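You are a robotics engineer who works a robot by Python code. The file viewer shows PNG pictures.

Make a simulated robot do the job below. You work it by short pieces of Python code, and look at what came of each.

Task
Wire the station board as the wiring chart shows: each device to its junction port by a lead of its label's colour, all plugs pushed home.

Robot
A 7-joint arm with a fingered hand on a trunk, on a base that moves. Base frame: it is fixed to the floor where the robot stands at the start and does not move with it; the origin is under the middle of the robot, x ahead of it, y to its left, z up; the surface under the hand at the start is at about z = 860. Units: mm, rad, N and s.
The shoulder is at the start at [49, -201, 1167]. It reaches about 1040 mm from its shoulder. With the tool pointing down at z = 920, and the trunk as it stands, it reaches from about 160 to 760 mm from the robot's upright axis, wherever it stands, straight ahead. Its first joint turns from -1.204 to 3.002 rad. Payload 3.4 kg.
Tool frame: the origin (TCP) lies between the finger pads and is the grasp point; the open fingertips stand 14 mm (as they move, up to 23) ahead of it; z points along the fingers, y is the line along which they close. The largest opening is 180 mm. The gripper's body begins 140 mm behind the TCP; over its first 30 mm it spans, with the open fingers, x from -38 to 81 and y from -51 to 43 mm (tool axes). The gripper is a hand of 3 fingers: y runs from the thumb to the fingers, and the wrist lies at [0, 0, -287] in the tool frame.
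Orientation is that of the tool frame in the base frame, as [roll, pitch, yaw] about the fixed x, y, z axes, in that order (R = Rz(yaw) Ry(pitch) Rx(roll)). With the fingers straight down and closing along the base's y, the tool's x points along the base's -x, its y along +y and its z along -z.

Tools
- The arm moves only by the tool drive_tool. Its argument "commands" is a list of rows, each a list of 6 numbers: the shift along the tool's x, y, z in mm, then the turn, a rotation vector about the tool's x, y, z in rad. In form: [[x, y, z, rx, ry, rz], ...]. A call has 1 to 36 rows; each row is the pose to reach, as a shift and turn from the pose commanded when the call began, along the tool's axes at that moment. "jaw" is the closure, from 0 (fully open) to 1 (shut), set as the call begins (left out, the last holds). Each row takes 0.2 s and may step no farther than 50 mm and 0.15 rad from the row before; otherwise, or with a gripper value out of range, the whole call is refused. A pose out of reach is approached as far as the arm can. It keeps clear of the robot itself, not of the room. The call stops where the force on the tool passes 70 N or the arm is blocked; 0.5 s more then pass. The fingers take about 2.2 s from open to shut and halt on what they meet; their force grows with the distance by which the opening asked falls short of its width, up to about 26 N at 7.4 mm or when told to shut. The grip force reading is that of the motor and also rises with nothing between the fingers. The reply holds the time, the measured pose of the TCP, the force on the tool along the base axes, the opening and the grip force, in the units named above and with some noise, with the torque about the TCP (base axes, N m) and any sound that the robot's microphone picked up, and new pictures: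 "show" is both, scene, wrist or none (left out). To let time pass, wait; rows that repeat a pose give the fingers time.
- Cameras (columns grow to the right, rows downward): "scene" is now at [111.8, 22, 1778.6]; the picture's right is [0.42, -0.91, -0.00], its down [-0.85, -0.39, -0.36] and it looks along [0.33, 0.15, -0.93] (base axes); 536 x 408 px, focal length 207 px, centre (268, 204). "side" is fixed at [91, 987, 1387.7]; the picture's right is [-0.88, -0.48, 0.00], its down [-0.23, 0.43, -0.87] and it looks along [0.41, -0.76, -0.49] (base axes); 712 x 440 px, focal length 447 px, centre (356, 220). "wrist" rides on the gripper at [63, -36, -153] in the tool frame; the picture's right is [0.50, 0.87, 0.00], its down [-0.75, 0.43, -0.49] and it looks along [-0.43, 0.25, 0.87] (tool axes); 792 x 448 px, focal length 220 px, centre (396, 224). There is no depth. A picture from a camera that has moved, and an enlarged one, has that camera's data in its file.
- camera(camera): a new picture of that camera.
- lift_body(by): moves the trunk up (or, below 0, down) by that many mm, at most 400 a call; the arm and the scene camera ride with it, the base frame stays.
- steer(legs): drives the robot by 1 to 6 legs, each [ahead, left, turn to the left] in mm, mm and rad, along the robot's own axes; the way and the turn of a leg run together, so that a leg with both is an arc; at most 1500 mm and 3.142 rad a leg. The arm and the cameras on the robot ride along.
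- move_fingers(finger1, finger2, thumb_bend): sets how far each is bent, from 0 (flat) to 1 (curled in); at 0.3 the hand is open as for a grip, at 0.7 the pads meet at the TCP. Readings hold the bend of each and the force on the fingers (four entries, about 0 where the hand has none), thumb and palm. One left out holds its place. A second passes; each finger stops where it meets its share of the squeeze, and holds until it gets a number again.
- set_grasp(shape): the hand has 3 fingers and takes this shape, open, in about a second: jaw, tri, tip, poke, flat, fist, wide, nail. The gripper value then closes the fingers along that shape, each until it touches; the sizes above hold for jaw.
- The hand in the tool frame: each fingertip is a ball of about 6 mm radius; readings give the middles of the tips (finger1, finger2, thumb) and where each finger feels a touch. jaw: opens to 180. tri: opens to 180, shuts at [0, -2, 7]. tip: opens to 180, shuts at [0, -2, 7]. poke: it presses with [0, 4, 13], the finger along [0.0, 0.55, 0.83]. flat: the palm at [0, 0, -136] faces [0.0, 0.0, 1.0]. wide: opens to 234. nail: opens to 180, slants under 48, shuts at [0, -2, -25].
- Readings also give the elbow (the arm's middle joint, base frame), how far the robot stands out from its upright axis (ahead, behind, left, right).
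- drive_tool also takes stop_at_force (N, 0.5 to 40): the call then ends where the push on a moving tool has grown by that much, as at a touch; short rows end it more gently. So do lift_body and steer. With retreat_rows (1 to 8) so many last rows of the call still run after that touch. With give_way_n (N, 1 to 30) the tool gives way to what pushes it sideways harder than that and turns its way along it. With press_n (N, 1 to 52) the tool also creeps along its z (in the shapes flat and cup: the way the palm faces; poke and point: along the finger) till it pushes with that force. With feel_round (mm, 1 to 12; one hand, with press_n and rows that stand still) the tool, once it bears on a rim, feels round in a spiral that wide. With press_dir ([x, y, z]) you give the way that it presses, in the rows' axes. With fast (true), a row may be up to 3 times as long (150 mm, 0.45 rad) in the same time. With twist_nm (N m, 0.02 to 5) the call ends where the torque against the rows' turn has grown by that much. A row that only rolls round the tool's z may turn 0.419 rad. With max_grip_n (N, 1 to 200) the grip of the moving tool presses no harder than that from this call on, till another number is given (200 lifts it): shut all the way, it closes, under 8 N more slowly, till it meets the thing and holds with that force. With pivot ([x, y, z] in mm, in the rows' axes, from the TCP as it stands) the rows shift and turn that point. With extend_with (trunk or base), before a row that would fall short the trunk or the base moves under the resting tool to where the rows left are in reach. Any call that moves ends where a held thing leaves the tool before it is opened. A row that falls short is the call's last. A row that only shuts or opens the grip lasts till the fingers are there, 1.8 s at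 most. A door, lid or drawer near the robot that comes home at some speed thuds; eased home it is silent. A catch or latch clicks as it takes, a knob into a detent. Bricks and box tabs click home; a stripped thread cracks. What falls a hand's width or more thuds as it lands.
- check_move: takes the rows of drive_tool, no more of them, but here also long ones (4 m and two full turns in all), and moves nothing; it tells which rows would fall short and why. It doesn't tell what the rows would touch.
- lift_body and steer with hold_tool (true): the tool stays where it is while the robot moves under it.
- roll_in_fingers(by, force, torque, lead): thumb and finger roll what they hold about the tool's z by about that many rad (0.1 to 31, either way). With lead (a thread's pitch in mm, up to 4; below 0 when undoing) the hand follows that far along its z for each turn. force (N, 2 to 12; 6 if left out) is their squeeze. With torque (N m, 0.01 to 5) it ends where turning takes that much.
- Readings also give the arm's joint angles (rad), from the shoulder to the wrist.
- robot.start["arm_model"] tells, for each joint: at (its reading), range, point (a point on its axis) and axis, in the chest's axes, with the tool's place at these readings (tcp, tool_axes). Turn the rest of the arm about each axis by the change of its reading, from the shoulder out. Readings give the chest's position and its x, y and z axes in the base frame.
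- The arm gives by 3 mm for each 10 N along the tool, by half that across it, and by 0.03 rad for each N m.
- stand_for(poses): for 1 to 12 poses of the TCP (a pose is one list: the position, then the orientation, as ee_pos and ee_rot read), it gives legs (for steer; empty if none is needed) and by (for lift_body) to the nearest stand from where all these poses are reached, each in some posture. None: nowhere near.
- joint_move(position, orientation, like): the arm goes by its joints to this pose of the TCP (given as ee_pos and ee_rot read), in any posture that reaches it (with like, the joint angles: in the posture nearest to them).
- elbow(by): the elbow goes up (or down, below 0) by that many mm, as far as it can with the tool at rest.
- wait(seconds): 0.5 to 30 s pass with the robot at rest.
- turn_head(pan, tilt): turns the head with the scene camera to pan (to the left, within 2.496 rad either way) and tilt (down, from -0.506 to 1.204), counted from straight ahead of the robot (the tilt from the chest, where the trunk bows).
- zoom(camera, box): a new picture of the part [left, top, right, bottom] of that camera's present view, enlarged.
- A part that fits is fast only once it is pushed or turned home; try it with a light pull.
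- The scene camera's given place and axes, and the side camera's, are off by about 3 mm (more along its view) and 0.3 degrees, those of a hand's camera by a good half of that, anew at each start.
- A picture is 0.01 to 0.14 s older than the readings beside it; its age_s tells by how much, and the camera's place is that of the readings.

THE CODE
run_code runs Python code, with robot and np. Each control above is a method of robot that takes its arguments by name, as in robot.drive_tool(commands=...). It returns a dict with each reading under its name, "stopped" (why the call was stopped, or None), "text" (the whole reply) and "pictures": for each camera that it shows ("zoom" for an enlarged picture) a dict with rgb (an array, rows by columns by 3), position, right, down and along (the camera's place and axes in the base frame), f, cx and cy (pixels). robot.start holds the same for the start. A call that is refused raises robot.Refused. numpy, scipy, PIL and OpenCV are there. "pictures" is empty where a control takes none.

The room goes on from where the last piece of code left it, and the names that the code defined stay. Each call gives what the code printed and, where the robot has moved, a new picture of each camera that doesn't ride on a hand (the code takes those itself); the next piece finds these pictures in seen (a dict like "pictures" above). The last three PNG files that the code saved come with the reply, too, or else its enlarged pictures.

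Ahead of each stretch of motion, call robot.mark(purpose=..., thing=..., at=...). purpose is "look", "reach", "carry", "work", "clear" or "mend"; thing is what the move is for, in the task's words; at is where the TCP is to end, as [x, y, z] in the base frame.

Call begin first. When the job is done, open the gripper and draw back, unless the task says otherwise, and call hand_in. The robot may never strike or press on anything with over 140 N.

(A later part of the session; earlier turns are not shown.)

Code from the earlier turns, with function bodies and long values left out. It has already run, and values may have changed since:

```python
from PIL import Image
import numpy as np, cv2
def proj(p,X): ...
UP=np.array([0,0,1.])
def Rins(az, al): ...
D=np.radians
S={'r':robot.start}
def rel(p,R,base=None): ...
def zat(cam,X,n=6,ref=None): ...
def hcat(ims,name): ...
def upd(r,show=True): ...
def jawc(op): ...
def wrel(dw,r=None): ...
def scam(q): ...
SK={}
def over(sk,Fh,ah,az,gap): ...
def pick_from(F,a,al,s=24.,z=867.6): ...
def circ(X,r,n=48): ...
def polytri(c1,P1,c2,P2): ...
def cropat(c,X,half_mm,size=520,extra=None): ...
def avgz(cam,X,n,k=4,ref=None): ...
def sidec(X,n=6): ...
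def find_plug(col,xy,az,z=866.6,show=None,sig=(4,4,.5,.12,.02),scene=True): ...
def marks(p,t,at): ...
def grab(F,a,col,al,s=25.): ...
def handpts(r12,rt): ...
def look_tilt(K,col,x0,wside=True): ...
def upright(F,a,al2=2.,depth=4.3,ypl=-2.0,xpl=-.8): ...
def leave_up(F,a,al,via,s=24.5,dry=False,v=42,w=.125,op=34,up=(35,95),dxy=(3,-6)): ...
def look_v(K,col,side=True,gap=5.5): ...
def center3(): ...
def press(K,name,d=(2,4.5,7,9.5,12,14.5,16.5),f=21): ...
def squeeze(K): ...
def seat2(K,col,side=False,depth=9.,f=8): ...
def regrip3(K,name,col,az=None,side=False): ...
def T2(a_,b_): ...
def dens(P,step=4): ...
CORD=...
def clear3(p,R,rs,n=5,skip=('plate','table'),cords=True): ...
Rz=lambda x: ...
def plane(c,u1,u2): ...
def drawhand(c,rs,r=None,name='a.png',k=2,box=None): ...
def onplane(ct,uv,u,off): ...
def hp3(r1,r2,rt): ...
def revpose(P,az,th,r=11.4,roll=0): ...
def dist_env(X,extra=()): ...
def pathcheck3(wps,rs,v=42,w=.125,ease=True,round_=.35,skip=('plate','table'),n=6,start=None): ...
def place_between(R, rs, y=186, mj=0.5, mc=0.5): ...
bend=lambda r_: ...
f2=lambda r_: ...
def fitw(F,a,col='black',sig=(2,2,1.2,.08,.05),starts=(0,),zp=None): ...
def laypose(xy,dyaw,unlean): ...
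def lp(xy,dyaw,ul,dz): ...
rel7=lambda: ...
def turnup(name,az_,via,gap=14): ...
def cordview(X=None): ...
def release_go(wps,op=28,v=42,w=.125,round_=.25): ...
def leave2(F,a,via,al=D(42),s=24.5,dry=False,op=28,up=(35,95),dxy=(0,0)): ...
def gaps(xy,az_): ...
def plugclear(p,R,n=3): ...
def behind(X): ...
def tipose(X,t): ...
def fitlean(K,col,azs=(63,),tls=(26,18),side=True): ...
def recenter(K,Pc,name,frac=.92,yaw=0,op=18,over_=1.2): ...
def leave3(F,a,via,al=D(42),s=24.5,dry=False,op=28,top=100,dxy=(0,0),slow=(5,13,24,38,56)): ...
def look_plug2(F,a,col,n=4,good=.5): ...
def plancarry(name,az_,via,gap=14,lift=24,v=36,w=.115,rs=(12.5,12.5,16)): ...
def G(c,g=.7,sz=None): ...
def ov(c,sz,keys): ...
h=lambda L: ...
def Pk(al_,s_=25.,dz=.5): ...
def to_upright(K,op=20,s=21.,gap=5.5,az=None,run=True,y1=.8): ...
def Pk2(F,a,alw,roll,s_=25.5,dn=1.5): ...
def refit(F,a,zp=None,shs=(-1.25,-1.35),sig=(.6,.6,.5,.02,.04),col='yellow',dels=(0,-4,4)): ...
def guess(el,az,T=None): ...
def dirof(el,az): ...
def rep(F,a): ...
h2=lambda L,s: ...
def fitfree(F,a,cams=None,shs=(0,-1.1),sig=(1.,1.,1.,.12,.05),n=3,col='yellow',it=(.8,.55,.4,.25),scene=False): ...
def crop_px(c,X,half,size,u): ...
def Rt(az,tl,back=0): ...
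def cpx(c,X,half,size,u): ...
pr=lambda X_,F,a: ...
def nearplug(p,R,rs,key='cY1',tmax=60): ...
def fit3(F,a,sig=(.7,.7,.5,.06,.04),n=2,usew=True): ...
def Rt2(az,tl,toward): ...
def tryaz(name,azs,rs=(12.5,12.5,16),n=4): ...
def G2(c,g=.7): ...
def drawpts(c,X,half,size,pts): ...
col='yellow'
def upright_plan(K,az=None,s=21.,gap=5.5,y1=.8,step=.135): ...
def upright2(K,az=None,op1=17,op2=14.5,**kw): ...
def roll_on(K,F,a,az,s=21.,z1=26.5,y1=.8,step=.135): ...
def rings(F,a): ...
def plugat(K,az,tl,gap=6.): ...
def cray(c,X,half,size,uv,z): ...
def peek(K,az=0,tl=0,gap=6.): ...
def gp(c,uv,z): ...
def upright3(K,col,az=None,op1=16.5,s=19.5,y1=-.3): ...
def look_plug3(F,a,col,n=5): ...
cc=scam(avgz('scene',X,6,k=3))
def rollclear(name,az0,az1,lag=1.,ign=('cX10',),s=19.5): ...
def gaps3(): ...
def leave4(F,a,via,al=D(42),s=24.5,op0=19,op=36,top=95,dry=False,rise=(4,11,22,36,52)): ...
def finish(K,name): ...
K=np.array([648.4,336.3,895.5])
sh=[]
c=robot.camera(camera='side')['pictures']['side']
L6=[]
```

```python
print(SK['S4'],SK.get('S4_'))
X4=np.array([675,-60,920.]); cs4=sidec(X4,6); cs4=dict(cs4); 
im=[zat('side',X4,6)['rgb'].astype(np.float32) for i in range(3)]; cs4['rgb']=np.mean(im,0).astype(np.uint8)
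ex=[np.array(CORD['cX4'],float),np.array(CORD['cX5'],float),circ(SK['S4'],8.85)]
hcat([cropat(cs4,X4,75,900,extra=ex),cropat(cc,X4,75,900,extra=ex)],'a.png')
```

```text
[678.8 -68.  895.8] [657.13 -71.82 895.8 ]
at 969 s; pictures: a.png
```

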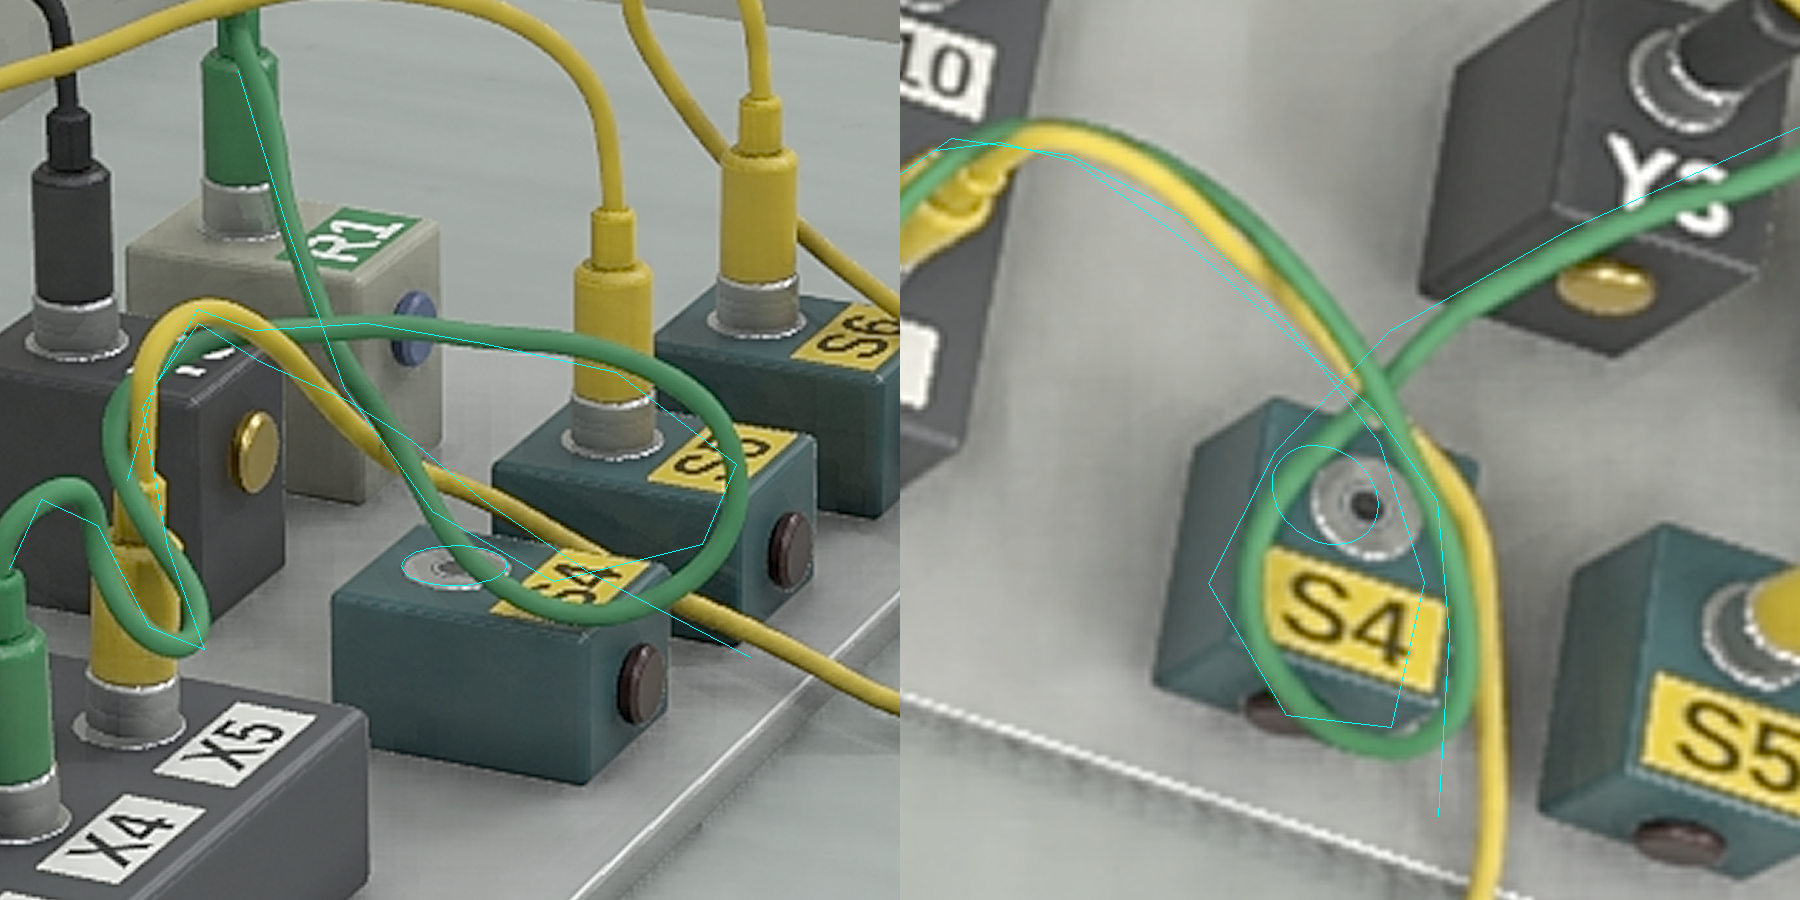

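```python
cc2=dict(cc); dpx=cpx(cc,X4,75,900,(465,505))-proj(cc,SK['S4']); depth=(SK['S4']-cc['position'])@cc['along']
cc2['position']=cc['position']-(dpx[0]*np.array(cc['right'])+dpx[1]*np.array(cc['down']))*depth/cc['f']; print(cc2['position']-cc['position'])
gs=[(200,335),(270,330),(350,328),(450,333),(550,342),(620,355),(680,385),(720,425),(738,480),(730,535),(695,580),(640,607),(585,615),(530,600),(480,565),(440,520),(400,450),(360,400),(325,320),(295,240),(270,130),(245,40)]
gc=[(1040,125),(1100,135),(1170,168),(1240,222),(1300,290),(1350,350),(1385,405),(1420,470),(1448,540),(1463,610),(1467,680),(1452,725),(1410,750),(1360,745),(1310,715),(1272,665),(1252,600),(1255,535),(1285,475),(1340,428),(1400,368),(1460,315),(1540,268),(1640,220),(1720,190),(1800,160)]
ys=[(175,322),(215,310),(260,328),(300,370),(345,420),(400,462),(460,487),(520,515),(590,548),(670,597),(750,628),(830,665)]
yc=[(985,185),(1020,145),(1070,137),(1130,165),(1200,215),(1260,270),(1320,335),(1370,395),(1420,450),(1465,505),(1487,570),(1490,660),(1492,750),(1492,830),(1485,895)]
f1_=lambda L:[cpx(cs4,X4,75,900,u).round(1) for u in L]; f2_=lambda L:[cpx(cc,X4,75,900,(u[0]-900,u[1])) for u in L]
o=polytri(cs4,f1_(gs),cc2,f2_(gc)); print(); o2=polytri(cs4,f1_(ys),cc2,f2_(yc))
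```

```text
[-1.35  6.84  0.64]
[269.1 179.9] [[688.9, -3.3, 956.2, 0.1], [747.0, -99.6, 914.5, -0.0]]
[293.6 178.2] [[684.7, -18.3, 952.9, 0.1], [717.9, -74.4, 928.7, -0.1]]
[321.6 177.5] [[677.8, -32.0, 950.0, 0.1], [690.9, -54.8, 940.3, -0.1]]
[356.6 179.2] [[667.9, -47.5, 945.9, 0.1], [664.0, -40.5, 948.8, -0.1]]
[391.6 182.4] [[656.0, -59.8, 942.4, 0.1], [639.4, -29.1, 955.4, -0.1]]
[416.2 186.9] [[646.6, -66.7, 939.5, 0.0], [626.9, -29.4, 955.3, -0.1]]
[437.2 197.4] [[638.6, -72.9, 933.7, 0.0], [619.7, -36.2, 949.4, -0.1]]
[451.2 211.4] [[633.1, -76.7, 926.4, 0.0], [617.9, -47.0, 939.3, -0.1]]
[457.5 230.7] [[629.5, -76.5, 917.5, 0.0], [622.6, -62.8, 923.5, -0.0]]
[454.7 250. ] [[632.8, -80.3, 905.7, 0.9]]
[442.4 265.7] [[643.3, -88.1, 892.8, 0.1], [634.5, -71.0, 900.7, -0.0]]
[423.2 275.2] [[658.1, -96.4, 882.0, 0.0], [640.5, -62.8, 897.6, -0.1]]
[403.9 278. ] [[669.2, -97.1, 878.1, 0.1], [648.0, -57.3, 896.7, -0.2]]
[384.6 272.7] [[677.6, -92.7, 880.8, 0.2], [655.6, -52.1, 899.8, -0.1]]
[367.1 260.5] [[682.9, -84.4, 889.2, 0.2], [663.2, -48.7, 905.8, -0.0]]
[353.1 244.7] [[684.8, -73.8, 900.8, 0.1], [670.4, -48.1, 912.6, -0.1]]
[339.1 220.2] [[683.7, -58.4, 918.9, 0.1], [680.1, -52.0, 921.8, -0.1]]
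[325.1 202.7] [[683.8, -45.3, 932.1, 0.0], [689.7, -55.7, 927.6, -0.0]]
[312.8 174.7] [[679.3, -26.4, 952.9, 0.1], [698.7, -59.9, 938.6, -0.1]]
[302.3 146.6] [[674.1, -8.6, 973.0, 0.0], [709.5, -68.9, 947.9, -0.0]]
[293.6 108.1] [[663.7, 16.2, 1000.2, 0.0], [721.9, -82.4, 961.0, -0.1]]
[284.8  76.6] [[650.5, 45.5, 1025.0, -2.6]]

[260.3 175.4] [[674.4, 28.2, 971.2, -0.0], [682.8, 14.3, 965.2, 0.1]]
[274.3 171.2] [[664.5, 32.5, 976.3, -0.0], [681.6, 4.0, 964.1, 0.1]]
[290.1 177.5] [[682.0, -10.5, 956.3, 0.1]]
[304.1 192.2] [[683.8, -25.9, 943.8, 0.1]]
[319.9 209.7] [[685.2, -42.8, 929.2, 0.1]]
[339.1 224.4] [[684.6, -60.0, 916.1, 0.1]]
[360.1 233.1] [[681.9, -75.8, 906.6, 0.0]]
[381.1 242.9] [[676.4, -86.8, 898.8, 0.0]]
[405.7 254.5] [[666.5, -93.8, 892.1, 0.1]]
[433.7 271.7] [[655.3, -102.2, 882.3, 0.1]]
[461.7 282.5] [[642.8, -108.0, 876.9, 0.1]]
[489.7 295.5] [[629.7, -113.0, 870.8, 1.7]]
at 969 s; pictures: none, as the robot has not moved
```

```python
CORD['cX4']=[[684,63,941],[677,64,956],[676,50,947],[667,50,930],[665,37,922],[675,31,935],[686,26,950],[690,10,957],[689,-3,956],[685,-18,953],[678,-32,950],[668,-47.5,946],[656,-60,942],[647,-67,939.5],[639,-73,934],[633,-77,926],[629.5,-76.5,917.5],[630,-75,908],[634.5,-71,900.7],[640.5,-63,897.6],[648,-57,897],[656,-52,900],[663,-49,906],[670,-48,912.6],[680,-52,922],[690,-56,928],[699,-60,939],[709.5,-69,948],[722,-82,961],[745,-110,980]]
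CORD['cX5']=[[687,23,941],[685,21,956],[683,14,965],[682,4,964],[682,-10.5,956],[684,-26,944],[685,-43,929],[684.6,-60,916],[682,-76,906.6],[676,-87,899],[666.5,-94,892],[655,-102,882],[643,-108,877],[615,-125,866]]
sh=[]; A=find_plug('yellow',(340,-27),207,show=sh,scene=False,sig=(2,2,.5,.06,.02)); Fp,ap=find_plug('yellow',(397,-134),240,show=sh,scene=False,sig=(2,2,.5,.06,.02)); hcat(sh,'a.png')
via=[(590,260,1050,.2,.25),(500,40,1010,.6,.68)]
pl=leave4(Fp,ap,via,dry=True,op0=28,top=105)
```

```text
yellow mid [340.5 -21.3 866.2] az 219.0 el -0.2 sc 0.49 [-0.3 -0.4]
yellow mid [ 392.5 -132.8  866.1] az 250.9 el -0.7 sc 0.43 [ 0.  -0.1]
21 rows; [(4.7, 'cS3@88', 'f1_10', 0.0), (6.1, 'plugS2', 'f2_0', 0.0), (12.0, 'cS1@16', 'f2_7', 0.0), (14.3, 'plugS1', 'f2_5', 0.0), (21.5, 'S2', 'f2_0', 0.0), (21.6, 'cX3@240', 'f2_0', 0.0)] every row is in reach
at 969 s; pictures: scene, side, a.png
```

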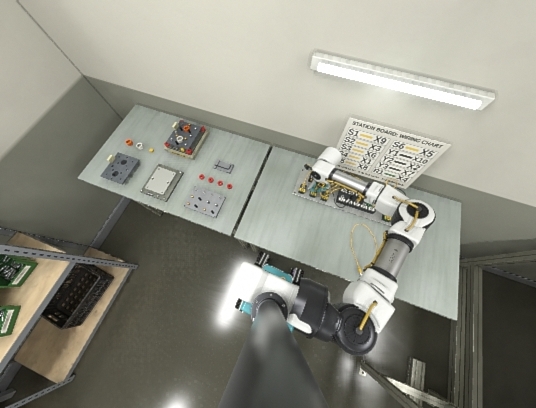

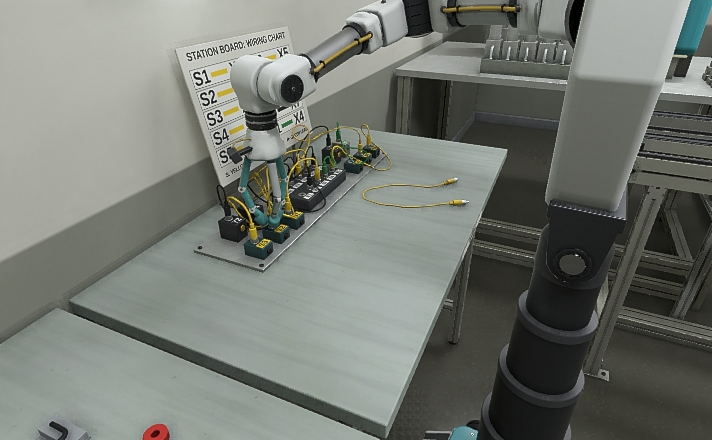

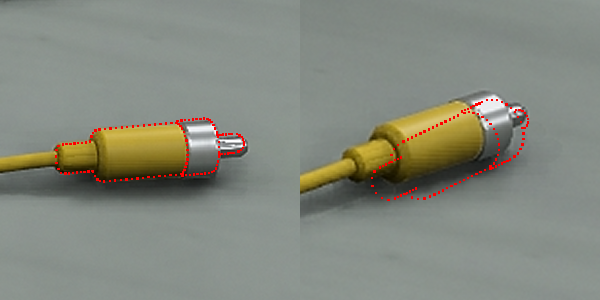

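```python
sh=[]; res=[find_plug('yellow',xy,az_,show=sh,scene=False,sig=(1.2,1.2,.4,.04,.02)) for xy,az_ in (((400,-139),242),((402,-143),240),((398,-137),245))]; hcat(sh,'a.png')
```

```text
yellow mid [ 398.1 -136.2  867. ] az 248.6 el 1.8 sc 0.45 [ 0.  -0.3]
yellow mid [ 398.  -136.7  866.4] az 245.1 el 0.8 sc 0.50 [0.2 0.1]
yellow mid [ 397.7 -135.4  867.2] az 249.2 el 4.0 sc 0.47 [1.5 0.7]
at 969 s; pictures: a.png
```

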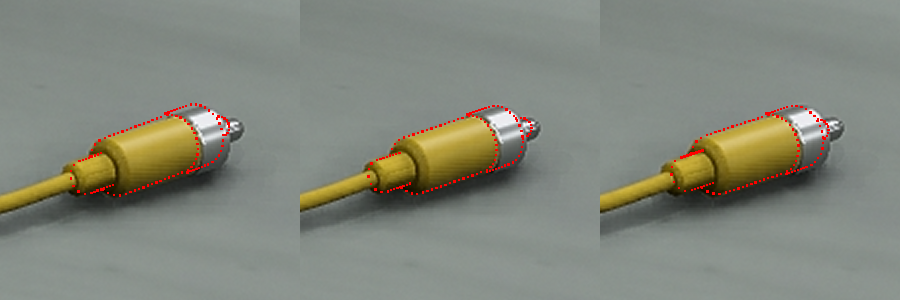

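```python
ap=-np.array([np.cos(D(243)),np.sin(D(243)),0]); Fp=np.array([397.3,-137.5,866.6])-16*ap
pl=leave3(Fp,ap,via,dry=True,op=32,top=105)
if S['reach'].startswith('every'):
    p,R=pick_from(Fp,ap,D(42),s=24.5,z=867.3); marks('reach',"a plug of the last yellow lead",p)
    r=leave3(Fp,ap,via,op=32,top=105)
    Fp,ap,sc=look_plug3(Fp,ap,col)
    cs=sidec(np.array([680,250,920.]),3); Image.fromarray(G2(cs)['rgb']).resize((1424,880),Image.LANCZOS).save('a.png')
```

```text
20 rows; [(4.0, 'cS3@88', 'f1_10', 0.0), (8.1, 'plugS2', 'f2_0', 0.0), (10.7, 'cS1@16', 'f2_6', 0.0), (13.2, 'plugS1', 'f2_5', 0.0), (20.5, 'cX3@240', 'f2_0', 0.0), (21.6, 'S2', 'f2_0', 0.0)] every row is in reach
t 974.3 stop: None | p [396.9, -119.0, 902.8] F [-0.4, 0.0, -0.1] M [-0.01, 0.0, 0.0] open 32.5 grip 0.0 
   ff [0.0, 0.0, 0.1, 0.0, 0.0, 0.0] tips [[18.8, 10.7, 6.7], [-20.6, 11.2, 7.0], [-0.3, -23.1, 6.5]] q [1.525, 1.007, -2.236, 2.135, 1.251, -1.84, 0.152]
   >> ["joints allow a turn about the tool's z of: [2.793, -3.142]", 'stops so far: 1']
[([397.7, -135.5, 866.2], [240.4, 0.2], 0.501), ([397.6, -135.4, 866.3], [241.1, 1.8], 0.499), ([397.6, -135.4, 866.3], [241.1, 1.8], 0.499)]
at 974 s; pictures: scene, side, b.png, a.png
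```

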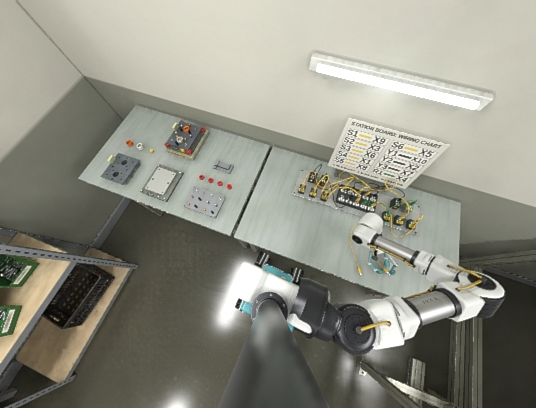

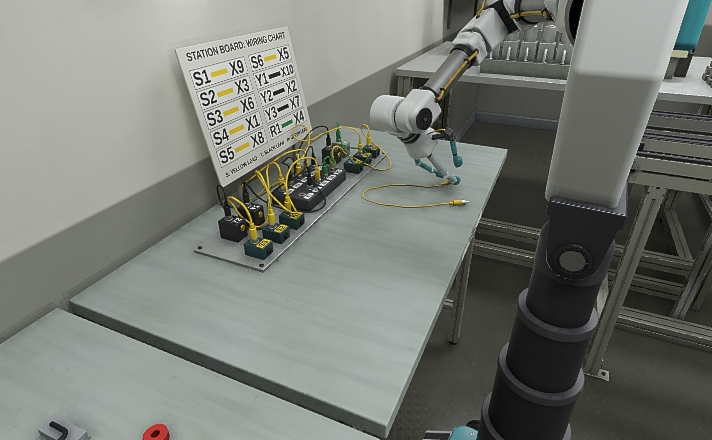

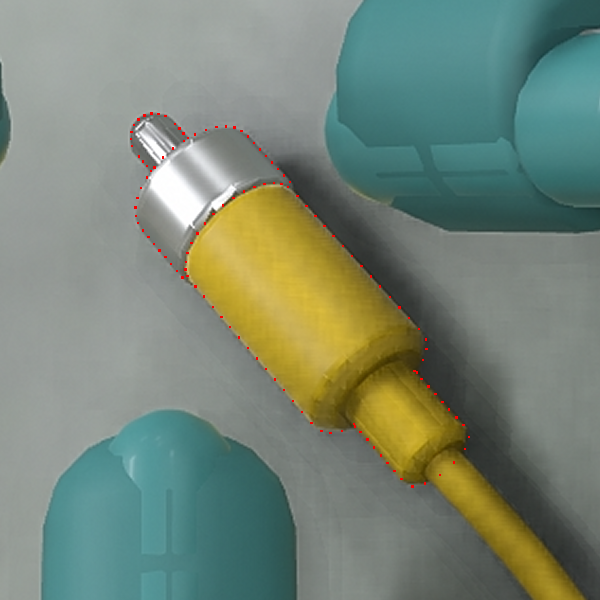

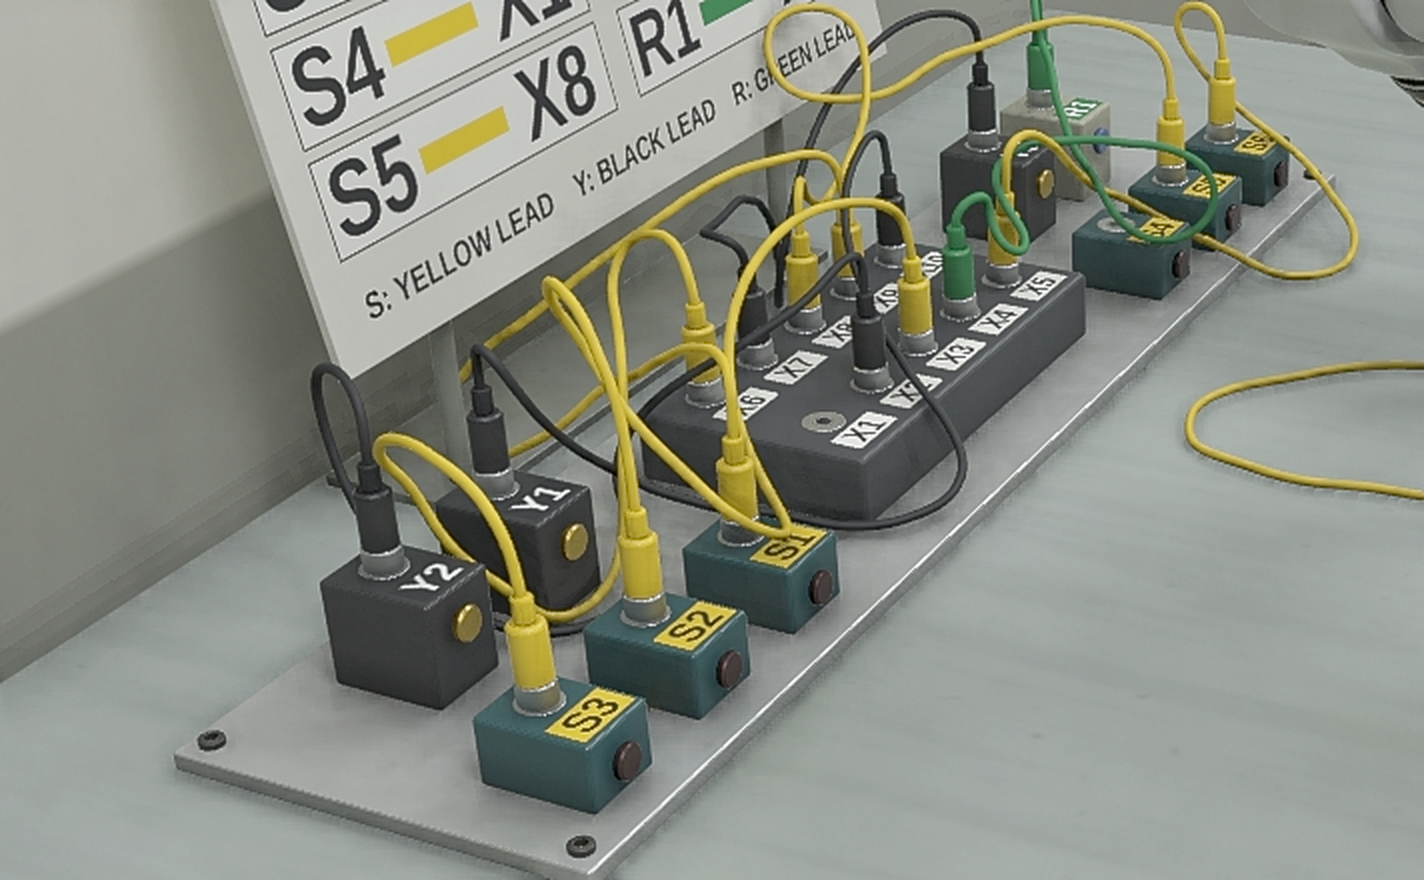

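```python
xh,Fh,ah,ga=grab(Fp,ap,col,D(42),s=24.5)
X1=np.array([680,195,930.]); cc1=scam(avgz('scene',X1,6,k=3)); cs1=sidec(X1,6); cs1['rgb']=np.mean([zat('side',X1,6)['rgb'].astype(np.float32) for i in range(3)],0).astype(np.uint8)
SK['X1']=np.array([676.5,185,899.3])
ex=[np.array(CORD[k],float) for k in ('cX2','cX3','cX10','cS1')]+[circ(SK['X1'],8.85)]
hcat([cropat(cs1,X1,100,900,extra=ex),cropat(cc1,X1,100,900,extra=ex)],'b.png')
```

```text
t 977.4 stop: stopped in row 13: the force on the tool changed by as much as was asked; the commanded pose now lies on the row's line, as far along as the tool got | p [401.4, -127.1, 877.8] F [-1.1, -0.7, 1.3] M [-0.01, -0.01, 0.02] open 19.5 grip 0.0 
   ff [0.8, 0.6, 0.1, 0.0, 0.0, 0.0] tips [[14.1, 7.8, 6.7], [-13.6, 6.8, 6.5], [-0.1, -16.0, 6.9]] q [1.475, 0.983, -2.232, 2.042, 1.244, -1.789, 0.145]
   >> ['touch: [[10.5, 10.8, 13.9], [-11.2, 10.6, 14.5], -]', "joints allow a turn about the tool's z of: [2.967, -3.142]", 'stops so far: 1', "stopped in row 13: the force on the tool changed by as much as was asked; the commanded pose now lies on the row's line, as far along as the tool got"]
tips [[389.2, -119.9, 867.5], [413.1, -134.1, 868.4]]
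t 978.3 stop: None | p [401.4, -127.2, 877.7] F [0.9, -0.1, 1.8] M [0.01, 0.01, -0.02] open 9.3 grip 3.7 
   ff [3.6, 3.7, 0.0, 0.1, 0.1, 0.0] tips [[10.3, 6.4, 9.1], [-12.6, 6.5, 9.2], [-0.1, -16.0, 6.9]] q [1.475, 0.983, -2.232, 2.042, 1.244, -1.789, 0.145]
   >> ['mean force: [-0.18, 0.48, 1.16]', 'touch: [[6.4, 6.4, 9.2], [-7.0, 6.2, 9.8], -]', 'stops so far: 1']
[[391.2, -124.3, 866.9], [411.1, -135.6, 866.7]]
hand fit [-0.54  5.61 11.07] yaw/al [-0.97 40.33] s_pinch 26.0 high 0.6 sc 0.385 tip [ -1.11 -16.07  36.6 ] others [([-1.6, 39.1], 0.377)]
grip angle (1.4, 22.9)
at 978 s; pictures: scene, side, a.png, b.png
```

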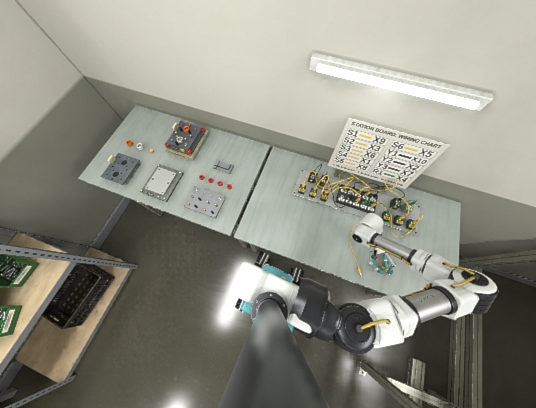

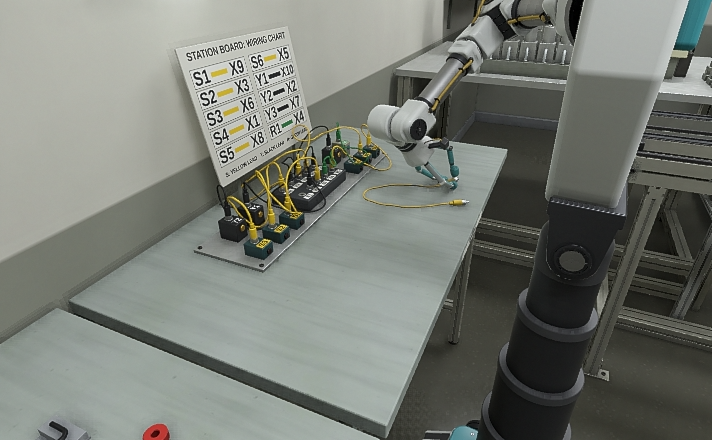

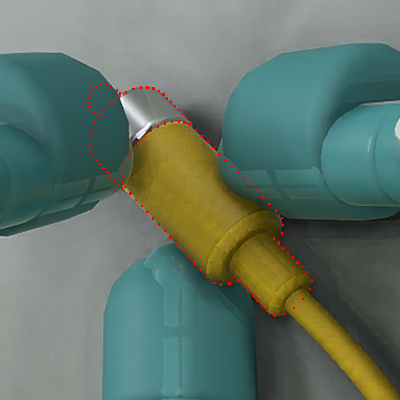

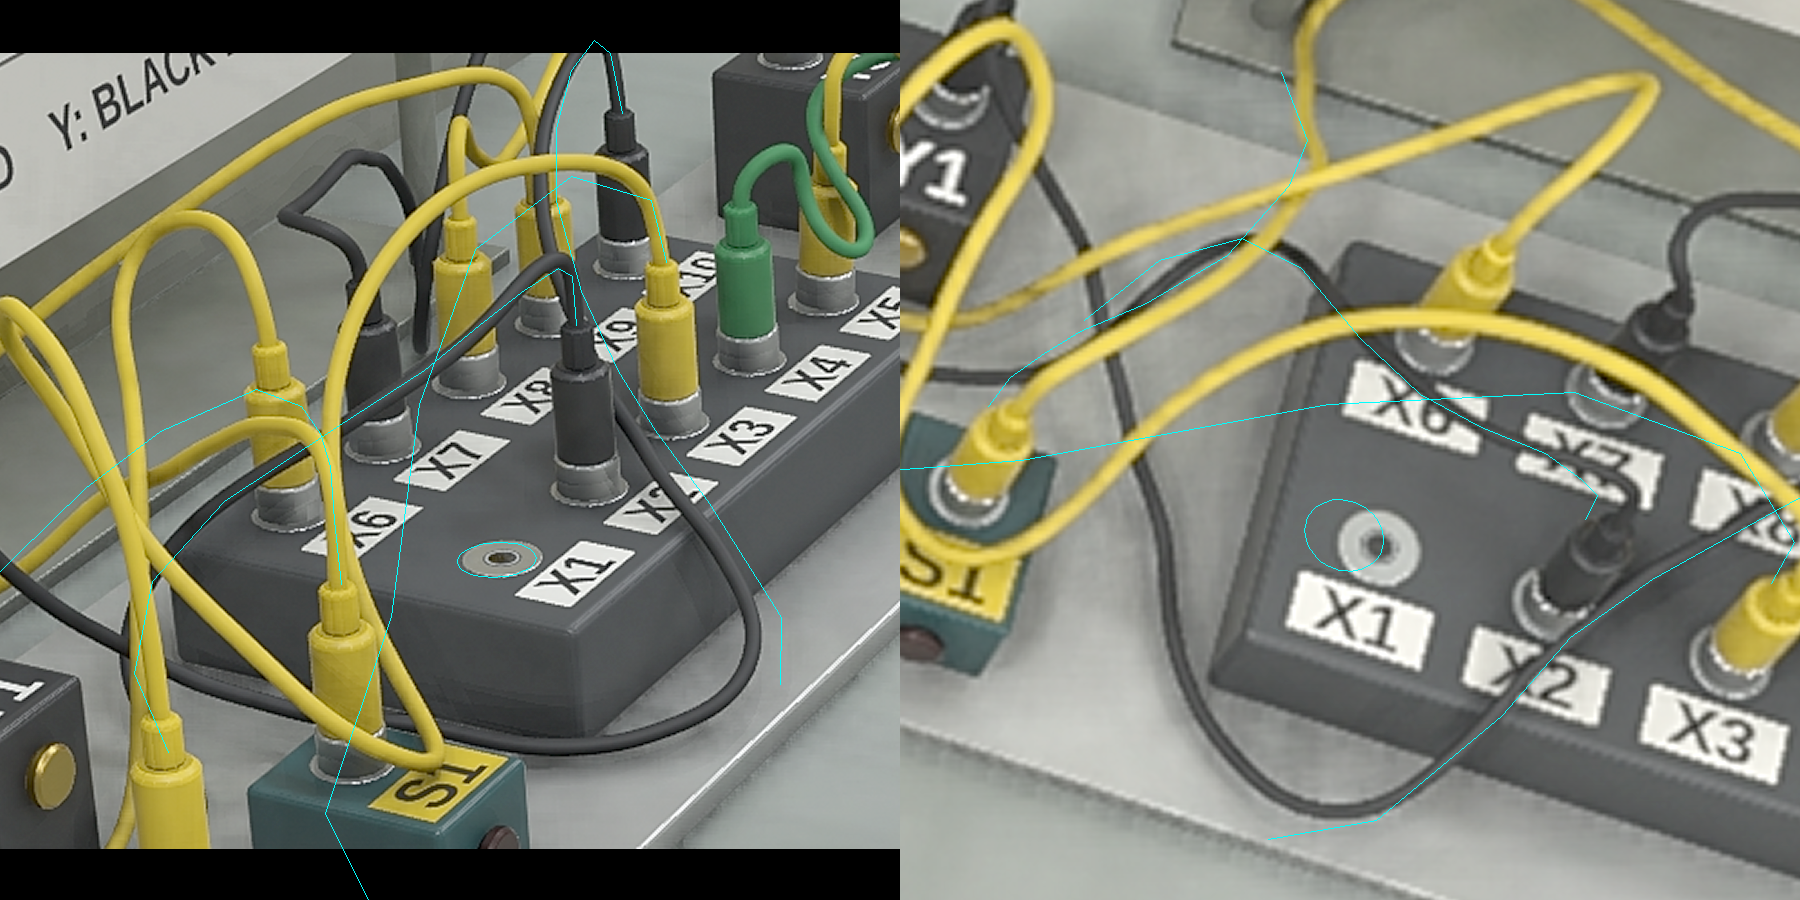

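```python
cc2=dict(cc1); dpx=cpx(cc1,X1,100,900,(478,548))-proj(cc1,SK['X1']); depth=(SK['X1']-cc1['position'])@cc1['along']
cc2['position']=cc1['position']-(dpx[0]*np.array(cc1['right'])+dpx[1]*np.array(cc1['down']))*depth/cc1['f']
f1_=lambda L:[cpx(cs1,X1,100,900,u).round(1) for u in L]; f2_=lambda L:[cpx(cc1,X1,100,900,(u[0]-900,u[1])) for u in L]
ys=[(640,185),(600,165),(540,163),(470,185),(410,230),(365,290),(340,360),(332,430),(335,500),(355,580),(390,660),(425,725),(435,755)]
yc=[(1820,560),(1800,505),(1730,440),(1650,380),(1560,338),(1450,317),(1360,322),(1270,345),(1190,395),(1125,460),(1060,520),(1000,552),(950,555),(912,525)]
o=polytri(cs1,f1_(ys),cc2,f2_(yc)); print()
bs=[(565,260),(530,275),(480,322),(420,372),(350,420),(280,460),(220,505),(170,555),(135,620)]
bc=[(1630,515),(1625,485),(1580,465),(1500,435),(1430,398),(1370,335),(1310,268),(1255,240),(1200,255),(1130,310),(1080,355)]
o=polytri(cs1,f1_(bs),cc2,f2_(bc))
Fh_,ah_=Fh,ah
tryaz('S4',[225,235,243,252,262],n=5)
```

```text
[460.   72.9] [[681.6, 112.4, 963.4, -0.1], [574.5, 271.1, 1040.0, 0.1], [559.6, 293.1, 1050.7, -0.1]]
[437.9  61.9] [[685.4, 122.8, 971.2, -0.0], [588.4, 263.9, 1038.9, 0.1]]
[404.7  60.8] [[689.5, 140.7, 977.1, -0.2], [607.4, 256.7, 1033.2, 0.1]]
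[366.   72.9] [[695.0, 160.4, 977.8, -0.1], [631.5, 247.3, 1020.7, 0.1]]
[332.8  97.8] [[699.3, 178.0, 972.5, -0.0], [656.4, 235.1, 1001.7, 0.0]]
[307.9 131. ] [[701.2, 193.6, 963.5, -0.1], [681.8, 218.7, 976.9, 0.0]]
[294.1 169.7] [[716.6, 184.7, 940.0, -0.1], [689.1, 219.9, 959.5, 0.0]]
[289.7 208.4] [[738.9, 161.2, 908.2, -0.0], [684.4, 230.7, 948.4, 0.2]]
[291.4 247.1] [[757.1, 139.1, 876.5, -0.1], [680.7, 236.4, 935.0, 0.1]]
[302.4 291.3] [[774.7, 111.4, 838.5, -0.1], [672.3, 242.5, 920.4, 0.2]]
[321.8 335.5] [[789.6, 80.3, 797.7, -0.1], [659.5, 249.1, 907.3, 0.1]]
[341.1 371.5] [[794.8, 60.6, 767.6, -0.1], [643.5, 259.8, 900.6, 0.0], [629.0, 278.8, 913.3, -0.1]]
[346.6 388.1] [[631.7, 272.8, 902.6, 1.1]]

[418.5 114.4] [[677.3, 150.5, 959.5, -0.0]]
[399.2 122.7] [[680.3, 160.1, 958.9, -0.0]]
[371.5 148.7] [[684.1, 175.1, 952.3, -0.1]]
[338.3 176.3] [[690.3, 190.2, 944.8, -0.0]]
[299.6 202.9] [[702.1, 201.5, 935.1, -0.1]]
[260.9 225. ] [[714.0, 212.4, 927.1, -0.1], [673.7, 262.5, 956.8, 0.1]]
[227.8 249.8] [[726.0, 219.9, 916.5, -0.2], [697.6, 254.2, 937.5, 0.1]]
[200.1 277.5] [[735.2, 227.7, 905.2, -0.0], [718.7, 247.2, 917.6, 0.2]]
[180.8 313.4] [[747.4, 227.7, 886.0, -0.1], [735.0, 242.1, 895.4, 0.0]]
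225 every seat [(-6.0, 'cX4@200', 'f1_2'), (10.2, 'cX5@144', 'th_0'), (26.3, 'S5', 'th_4'), (29.5, 'plugS5', 'f2_4'), (46.3, 'Y3', 'f2_0')] 
      up [(-7.5, 'cX4@392', 'f2_6'), (1.8, 'cX5@108', 'f1_0'), (32.0, 'Y3', 'f2_3')]
235 every seat [(-5.4, 'cX4@204', 'f1_2'), (8.4, 'cX5@144', 'th_0'), (24.1, 'S5', 'th_4'), (27.3, 'plugS5', 'th_5'), (44.4, 'Y3', 'f2_1')] 
      up [(-3.6, 'cX4@376', 'f2_4'), (4.3, 'cX5@108', 'f1_0'), (32.0, 'Y3', 'f2_3')]
243 every seat [(-4.5, 'cX4@204', 'f1_2'), (7.2, 'cX5@144', 'th_0'), (19.8, 'plugS5', 'th_5'), (22.7, 'S5', 'th_3'), (43.0, 'Y3', 'f2_1')] 
      up [(-2.8, 'cX4@368', 'f2_3'), (5.5, 'cX5@120', 'f2_0'), (31.0, 'plugS5', 'th_4')]
252 every seat [(-2.2, 'cX4@208', 'f1_2'), (6.0, 'cX5@144', 'th_0'), (10.7, 'plugS5', 'th_6'), (21.7, 'S5', 'th_3'), (37.4, 'plugS6', 'th_13')] 
      up [(-2.4, 'cX4@364', 'f2_3'), (4.2, 'cX5@116', 'f2_0'), (27.9, 'plugS5', 'th_4')]
262 every seat [(-0.8, 'cX4@388', 'f2_5'), (0.3, 'plugS5', 'th_6'), (5.1, 'cX5@144', 'th_0'), (21.1, 'S5', 'th_3'), (22.9, 'plugS6', 'th_13')] 
      up [(-3.0, 'cX4@356', 'f2_2'), (2.6, 'cX5@116', 'f2_0'), (25.4, 'plugS5', 'th_4')]
at 978 s; pictures: scene, side
```

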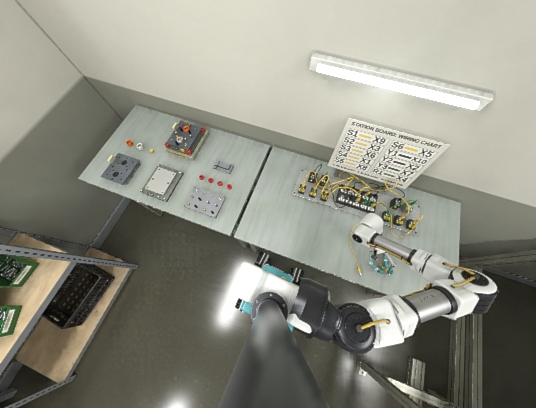

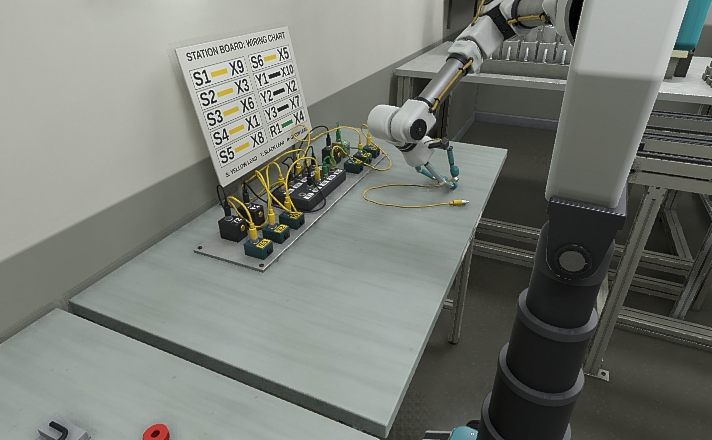

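```python
CORD['cX3']=[[681,104,941],[681,107,955],[681.6,112,963],[685,123,971],[689.5,141,977],[695,160,978],[699,178,972.5],[700,194,966],[695,208,962],[689,220,957],[684,231,948],[681,236,935],[672,242.5,920],[659.5,249,907],[643.5,260,900.6],[632,273,902]]
CORD['cX2']=[[679,145,941],[678,147,954],[677,150.5,959.5],[680,160,959],[684,175,952],[690,190,945],[702,201.5,935],[714,212,927],[726,220,916.5],[735,228,905]]
CORD['cS5']=[[684,-131,937],[685,-130,955],[692,-120,972],[710,-100,985],[740,-70,985]]
SK['S4_']=np.array([673,-75,895.8])
wps=plancarry('S4_',243,[(455,-120,935,.2,.2),(560,-103,1000,.62,.62),('r',-22,-4,42,.96,.96),('r',-2,0,22,1,1)],gap=28)
print([w[0].round().tolist() for w in wps])
for xy,g in (((673,-75),28),((672.5,-74),12),((669.5,-70),5),((670,-69),2.3),((678.8,-68),2.3)):
    p,R=over([*xy,895.8],Fh,ah,D(243),g); print(xy,g,clear3(p,R,(12.5,12.5,16),3),plugclear(p,R,3))
```

```text
seated [(-4.9, 'cS5@56', 'f2_7'), (4.1, 'cX4@208', 'f1_1'), (22.7, 'plugS5', 'th_4'), (23.3, 'cX5@144', 'th_0'), (27.5, 'S4', 'th_0')] [(2.5, 'cX5@132', 1), (10.8, 'S4', 0), (13.7, 'cX4@204', 4)]
upright [(-5.5, 'cX4@380', 'f2_6'), (-4.5, 'cS5@104', 'f2_12'), (0.4, 'cX5@128', 'f2_0'), (14.8, 'S4', 'f1_0')]
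16 rows; [(2.4, 'cS5@64', 'f2_5', 0.98), (14.9, 'cX4@204', 'f1_0', 0.98), (28.9, 'plugS5', 'th_3', 0.98), (38.2, 'cX5@132', 'th_0', 0.98), (45.4, 'S4', 'th_0', 0.98)] every row is in reach
plug [(12.6, 'cX4@204', 1), (13.3, 'cX4@204', 2), (19.5, 'cX4@210', 0)]
[[405.0, -127.0, 902.0], [455.0, -120.0, 935.0], [560.0, -103.0, 1000.0], [645.0, -89.0, 1004.0], [665.0, -85.0, 984.0], [667.0, -85.0, 962.0]]
(673, -75) 28 [(2.4, 'cS5@64', 'f2_5'), (14.9, 'cX4@204', 'f1_0'), (28.9, 'plugS5', 'th_3')] [(13.3, 'cX4@204', 2), (14.8, 'cX5@126', 0), (28.8, 'S4', 0)]
(672.5, -74) 12 [(-3.1, 'cS5@60', 'f2_7'), (4.3, 'cX4@204', 'f1_0'), (23.9, 'plugS5', 'th_4')] [(3.9, 'cX5@130', 1), (12.5, 'cX4@202', 4), (12.8, 'S4', 0)]
(669.5, -70) 5 [(-3.6, 'cX4@208', 'f1_1'), (-2.4, 'cS5@56', 'f2_8'), (19.6, 'cX5@120', 'f2_0')] [(4.0, 'cX5@130', 1), (5.8, 'S4', 0), (7.6, 'cX4@202', 5)]
(670, -69) 2.3 [(-5.4, 'cX4@208', 'f1_1'), (-3.3, 'cS5@56', 'f2_8'), (16.8, 'cX5@124', 'f2_0')] [(3.1, 'S4', 0), (3.7, 'cX5@132', 1), (7.7, 'cX4@202', 5)]
(678.8, -68) 2.3 [(-7.4, 'cS5@64', 'f2_8'), (-1.8, 'cX4@204', 'f1_2'), (12.1, 'cX5@140', 'th_0')] [(-4.1, 'cX5@130', 1), (3.1, 'S4', 0), (6.3, 'cX4@334', 3)]
at 978 s; pictures: scene, side
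```

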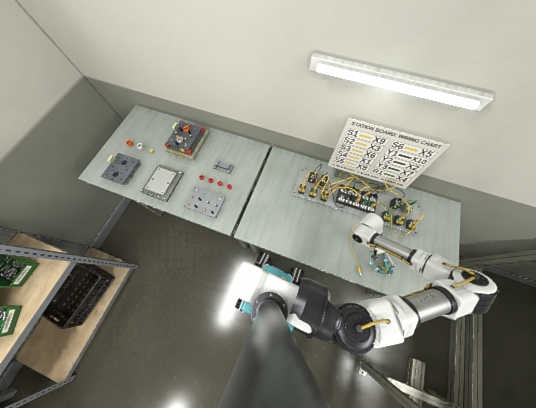

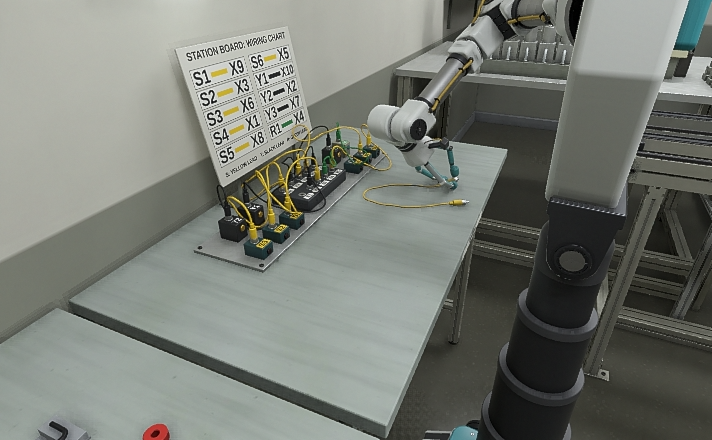

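```python
X5_=np.array([710,-95,950.]); cc5=scam(avgz('scene',X5_,6,k=2)); cs5=sidec(X5_,6)
ex=[np.array(CORD[k],float) for k in ('cS5',)]+[circ(SK['S4'],8.85)]
hcat([cropat(cs5,X5_,100,900,extra=ex),cropat(cc5,X5_,100,900,extra=ex)],'b.png')
```

```text
at 978 s; pictures: b.png
```

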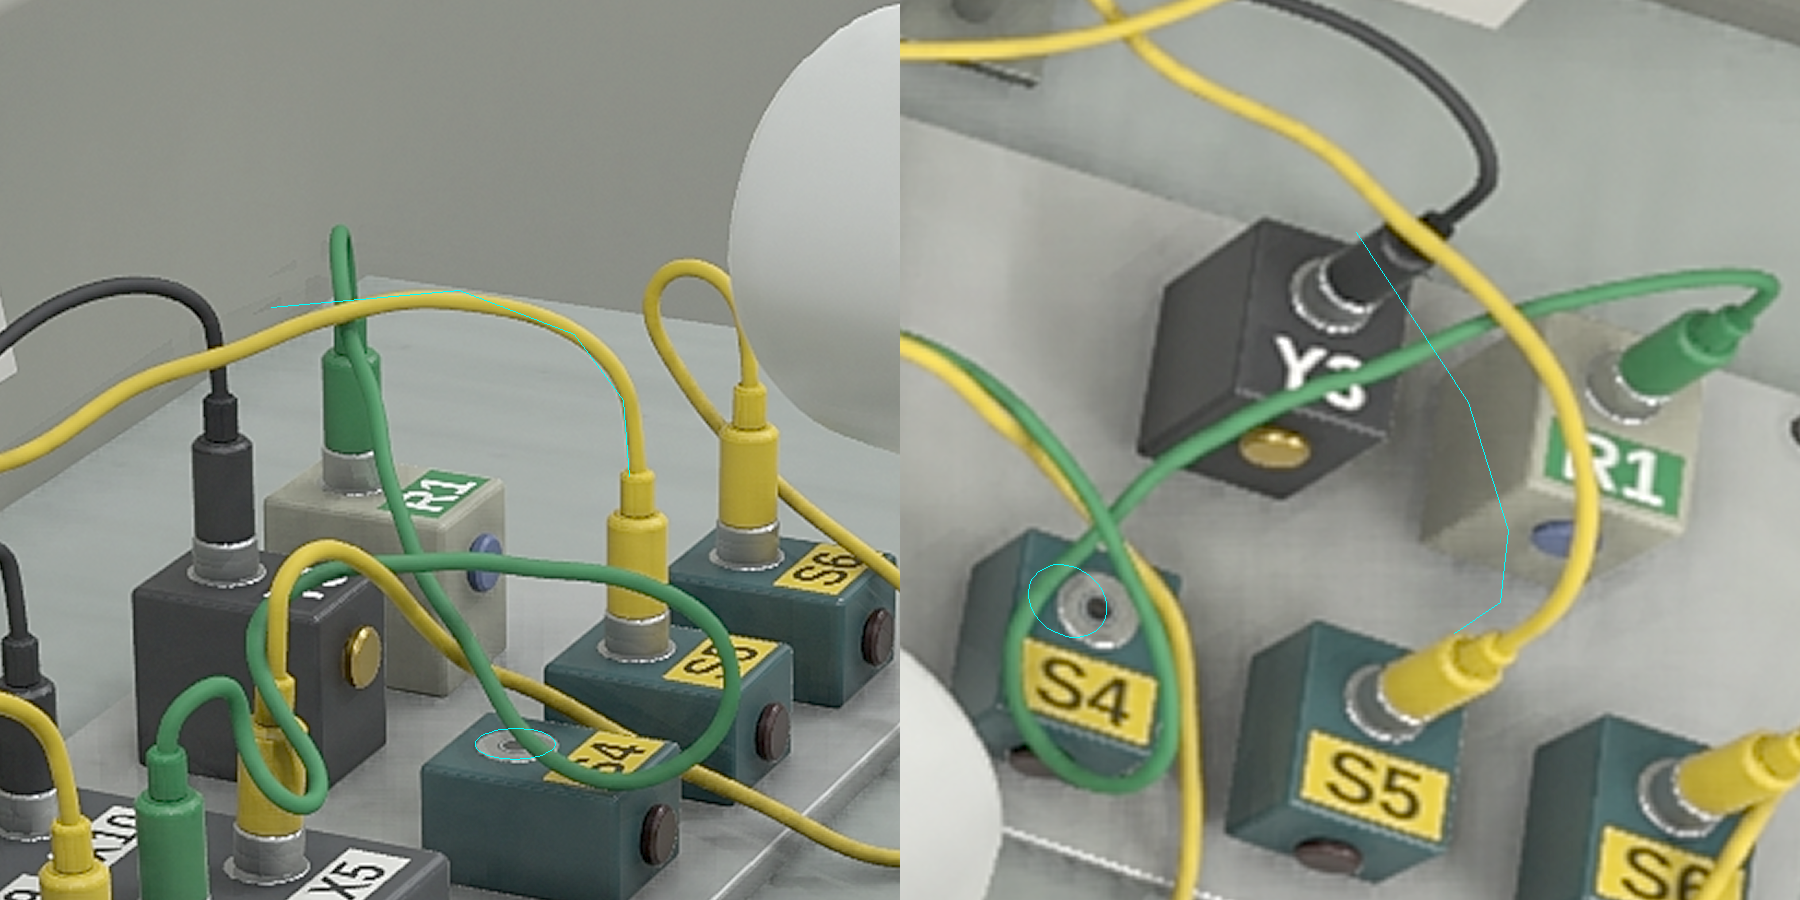

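```python
cc2=dict(cc5); dpx=cpx(cc5,X5_,100,900,(197,608))-proj(cc5,SK['S4']); depth=(SK['S4']-cc5['position'])@cc5['along']
cc2['position']=cc5['position']-(dpx[0]*np.array(cc5['right'])+dpx[1]*np.array(cc5['down']))*depth/cc5['f']
f1_=lambda L:[cpx(cs5,X5_,100,900,u).round(1) for u in L]; f2_=lambda L:[cpx(cc5,X5_,100,900,(u[0]-900,u[1])) for u in L]
ys=[(636,465),(630,400),(605,355),(560,322),(500,303),(430,298),(350,310),(270,335),(190,365),(110,400)]
yc=[(1490,655),(1540,622),(1578,560),(1587,480),(1565,395),(1510,315),(1430,240),(1350,168),(1290,128),(1200,88),(1140,45),(1100,0)]
o=polytri(cs5,f1_(ys),cc2,f2_(yc))
CORD['cS5']=[[684,-131,937]]+[min(q,key=lambda v:abs(v[2]-965))[:3] for q in o[1:]]; print(CORD['cS5'])
for az_ in (228,235,243):
    print(az_,rollclear('S4',az_,az_,ign=()))
    p,R=over(SK['S4'],Fh,ah,D(az_),-4); print('   seat',clear3(p,R,(12.5,12.5,16),4,skip=('plate','table','S4')),'\n   up',clear3(SK['S4']+UP*26,Rins(D(az_),0),(12,)*3,4,skip=('plate','table','S4')))
```

```text
[437.2 222.8] [[684.1, -134.4, 938.6, -0.1]]
[434.4 193.1] [[684.9, -132.8, 954.2, -0.2]]
[423.  172.5] [[690.2, -130.8, 964.5, -0.1]]
[402.4 157.4] [[700.0, -127.7, 971.5, -0.1]]
[375.  148.7] [[712.5, -122.6, 975.4, -0.1]]
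[343.  146.4] [[726.0, -114.8, 976.7, -0.2]]
[306.4 151.9] [[739.4, -102.3, 975.4, -0.2]]
[269.8 163.3] [[750.8, -86.4, 972.5, -0.1]]
[233.2 177.1] [[762.6, -71.6, 968.0, -0.1]]
[196.6 193.1] [[772.5, -53.8, 963.7, -0.0]]
[[684, -131, 937], [684.9, -132.8, 954.2], [690.2, -130.8, 964.5], [700.0, -127.7, 971.5], [712.5, -122.6, 975.4], [726.0, -114.8, 976.7], [739.4, -102.3, 975.4], [750.8, -86.4, 972.5], [762.6, -71.6, 968.0], [772.5, -53.8, 963.7]]
228 [(24.3, 'Y3', 'f2_3', 'open'), (25.5, 'S5', 'th_4', 'in0'), (30.4, 'plugY3', 'f2_8', 'open'), (30.5, 'plugS5', 'f2_4', 'in0')]
   seat [(-6.2, 'cX4@200', 'f1_2'), (7.1, 'cS5@44', 'f2_9'), (9.7, 'cX5@144', 'th_0'), (25.5, 'S5', 'th_4')] 
   up [(-5.3, 'cX4@388', 'f2_7'), (0.4, 'cX5@128', 'f2_0'), (11.0, 'cS5@104', 'f2_11'), (27.5, 'Y3', 'f2_4')]
235 [(24.1, 'S5', 'th_4', 'in0'), (24.5, 'Y3', 'f2_3', 'open'), (26.5, 'plugS5', 'th_6', 'roll0.2'), (32.0, 'plugY3', 'f2_8', 'open')]
   seat [(-5.4, 'cX4@204', 'f1_2'), (6.4, 'cS5@52', 'f2_10'), (8.4, 'cX5@144', 'th_0'), (24.1, 'S5', 'th_4')] 
   up [(-3.1, 'cX4@324', 'f1_1'), (-0.1, 'cX5@124', 'f2_0'), (14.1, 'cS5@108', 'f2_11'), (27.7, 'Y3', 'f2_4')]
243 [(19.3, 'plugS5', 'th_6', 'roll0.2'), (22.7, 'S5', 'th_3', 'in0'), (25.8, 'Y3', 'f2_3', 'open'), (35.4, 'plugY3', 'f2_8', 'open')]
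   seat [(-4.5, 'cX4@204', 'f1_2'), (6.0, 'cS5@56', 'f2_10'), (7.2, 'cX5@144', 'th_0'), (19.8, 'plugS5', 'th_5')] 
   up [(-1.0, 'cX4@320', 'f1_1'), (-0.6, 'cX5@124', 'f2_0'), (18.7, 'cS5@112', 'f2_11'), (28.8, 'Y3', 'f2_4')]
at 978 s; pictures: none, as the robot has not moved
```

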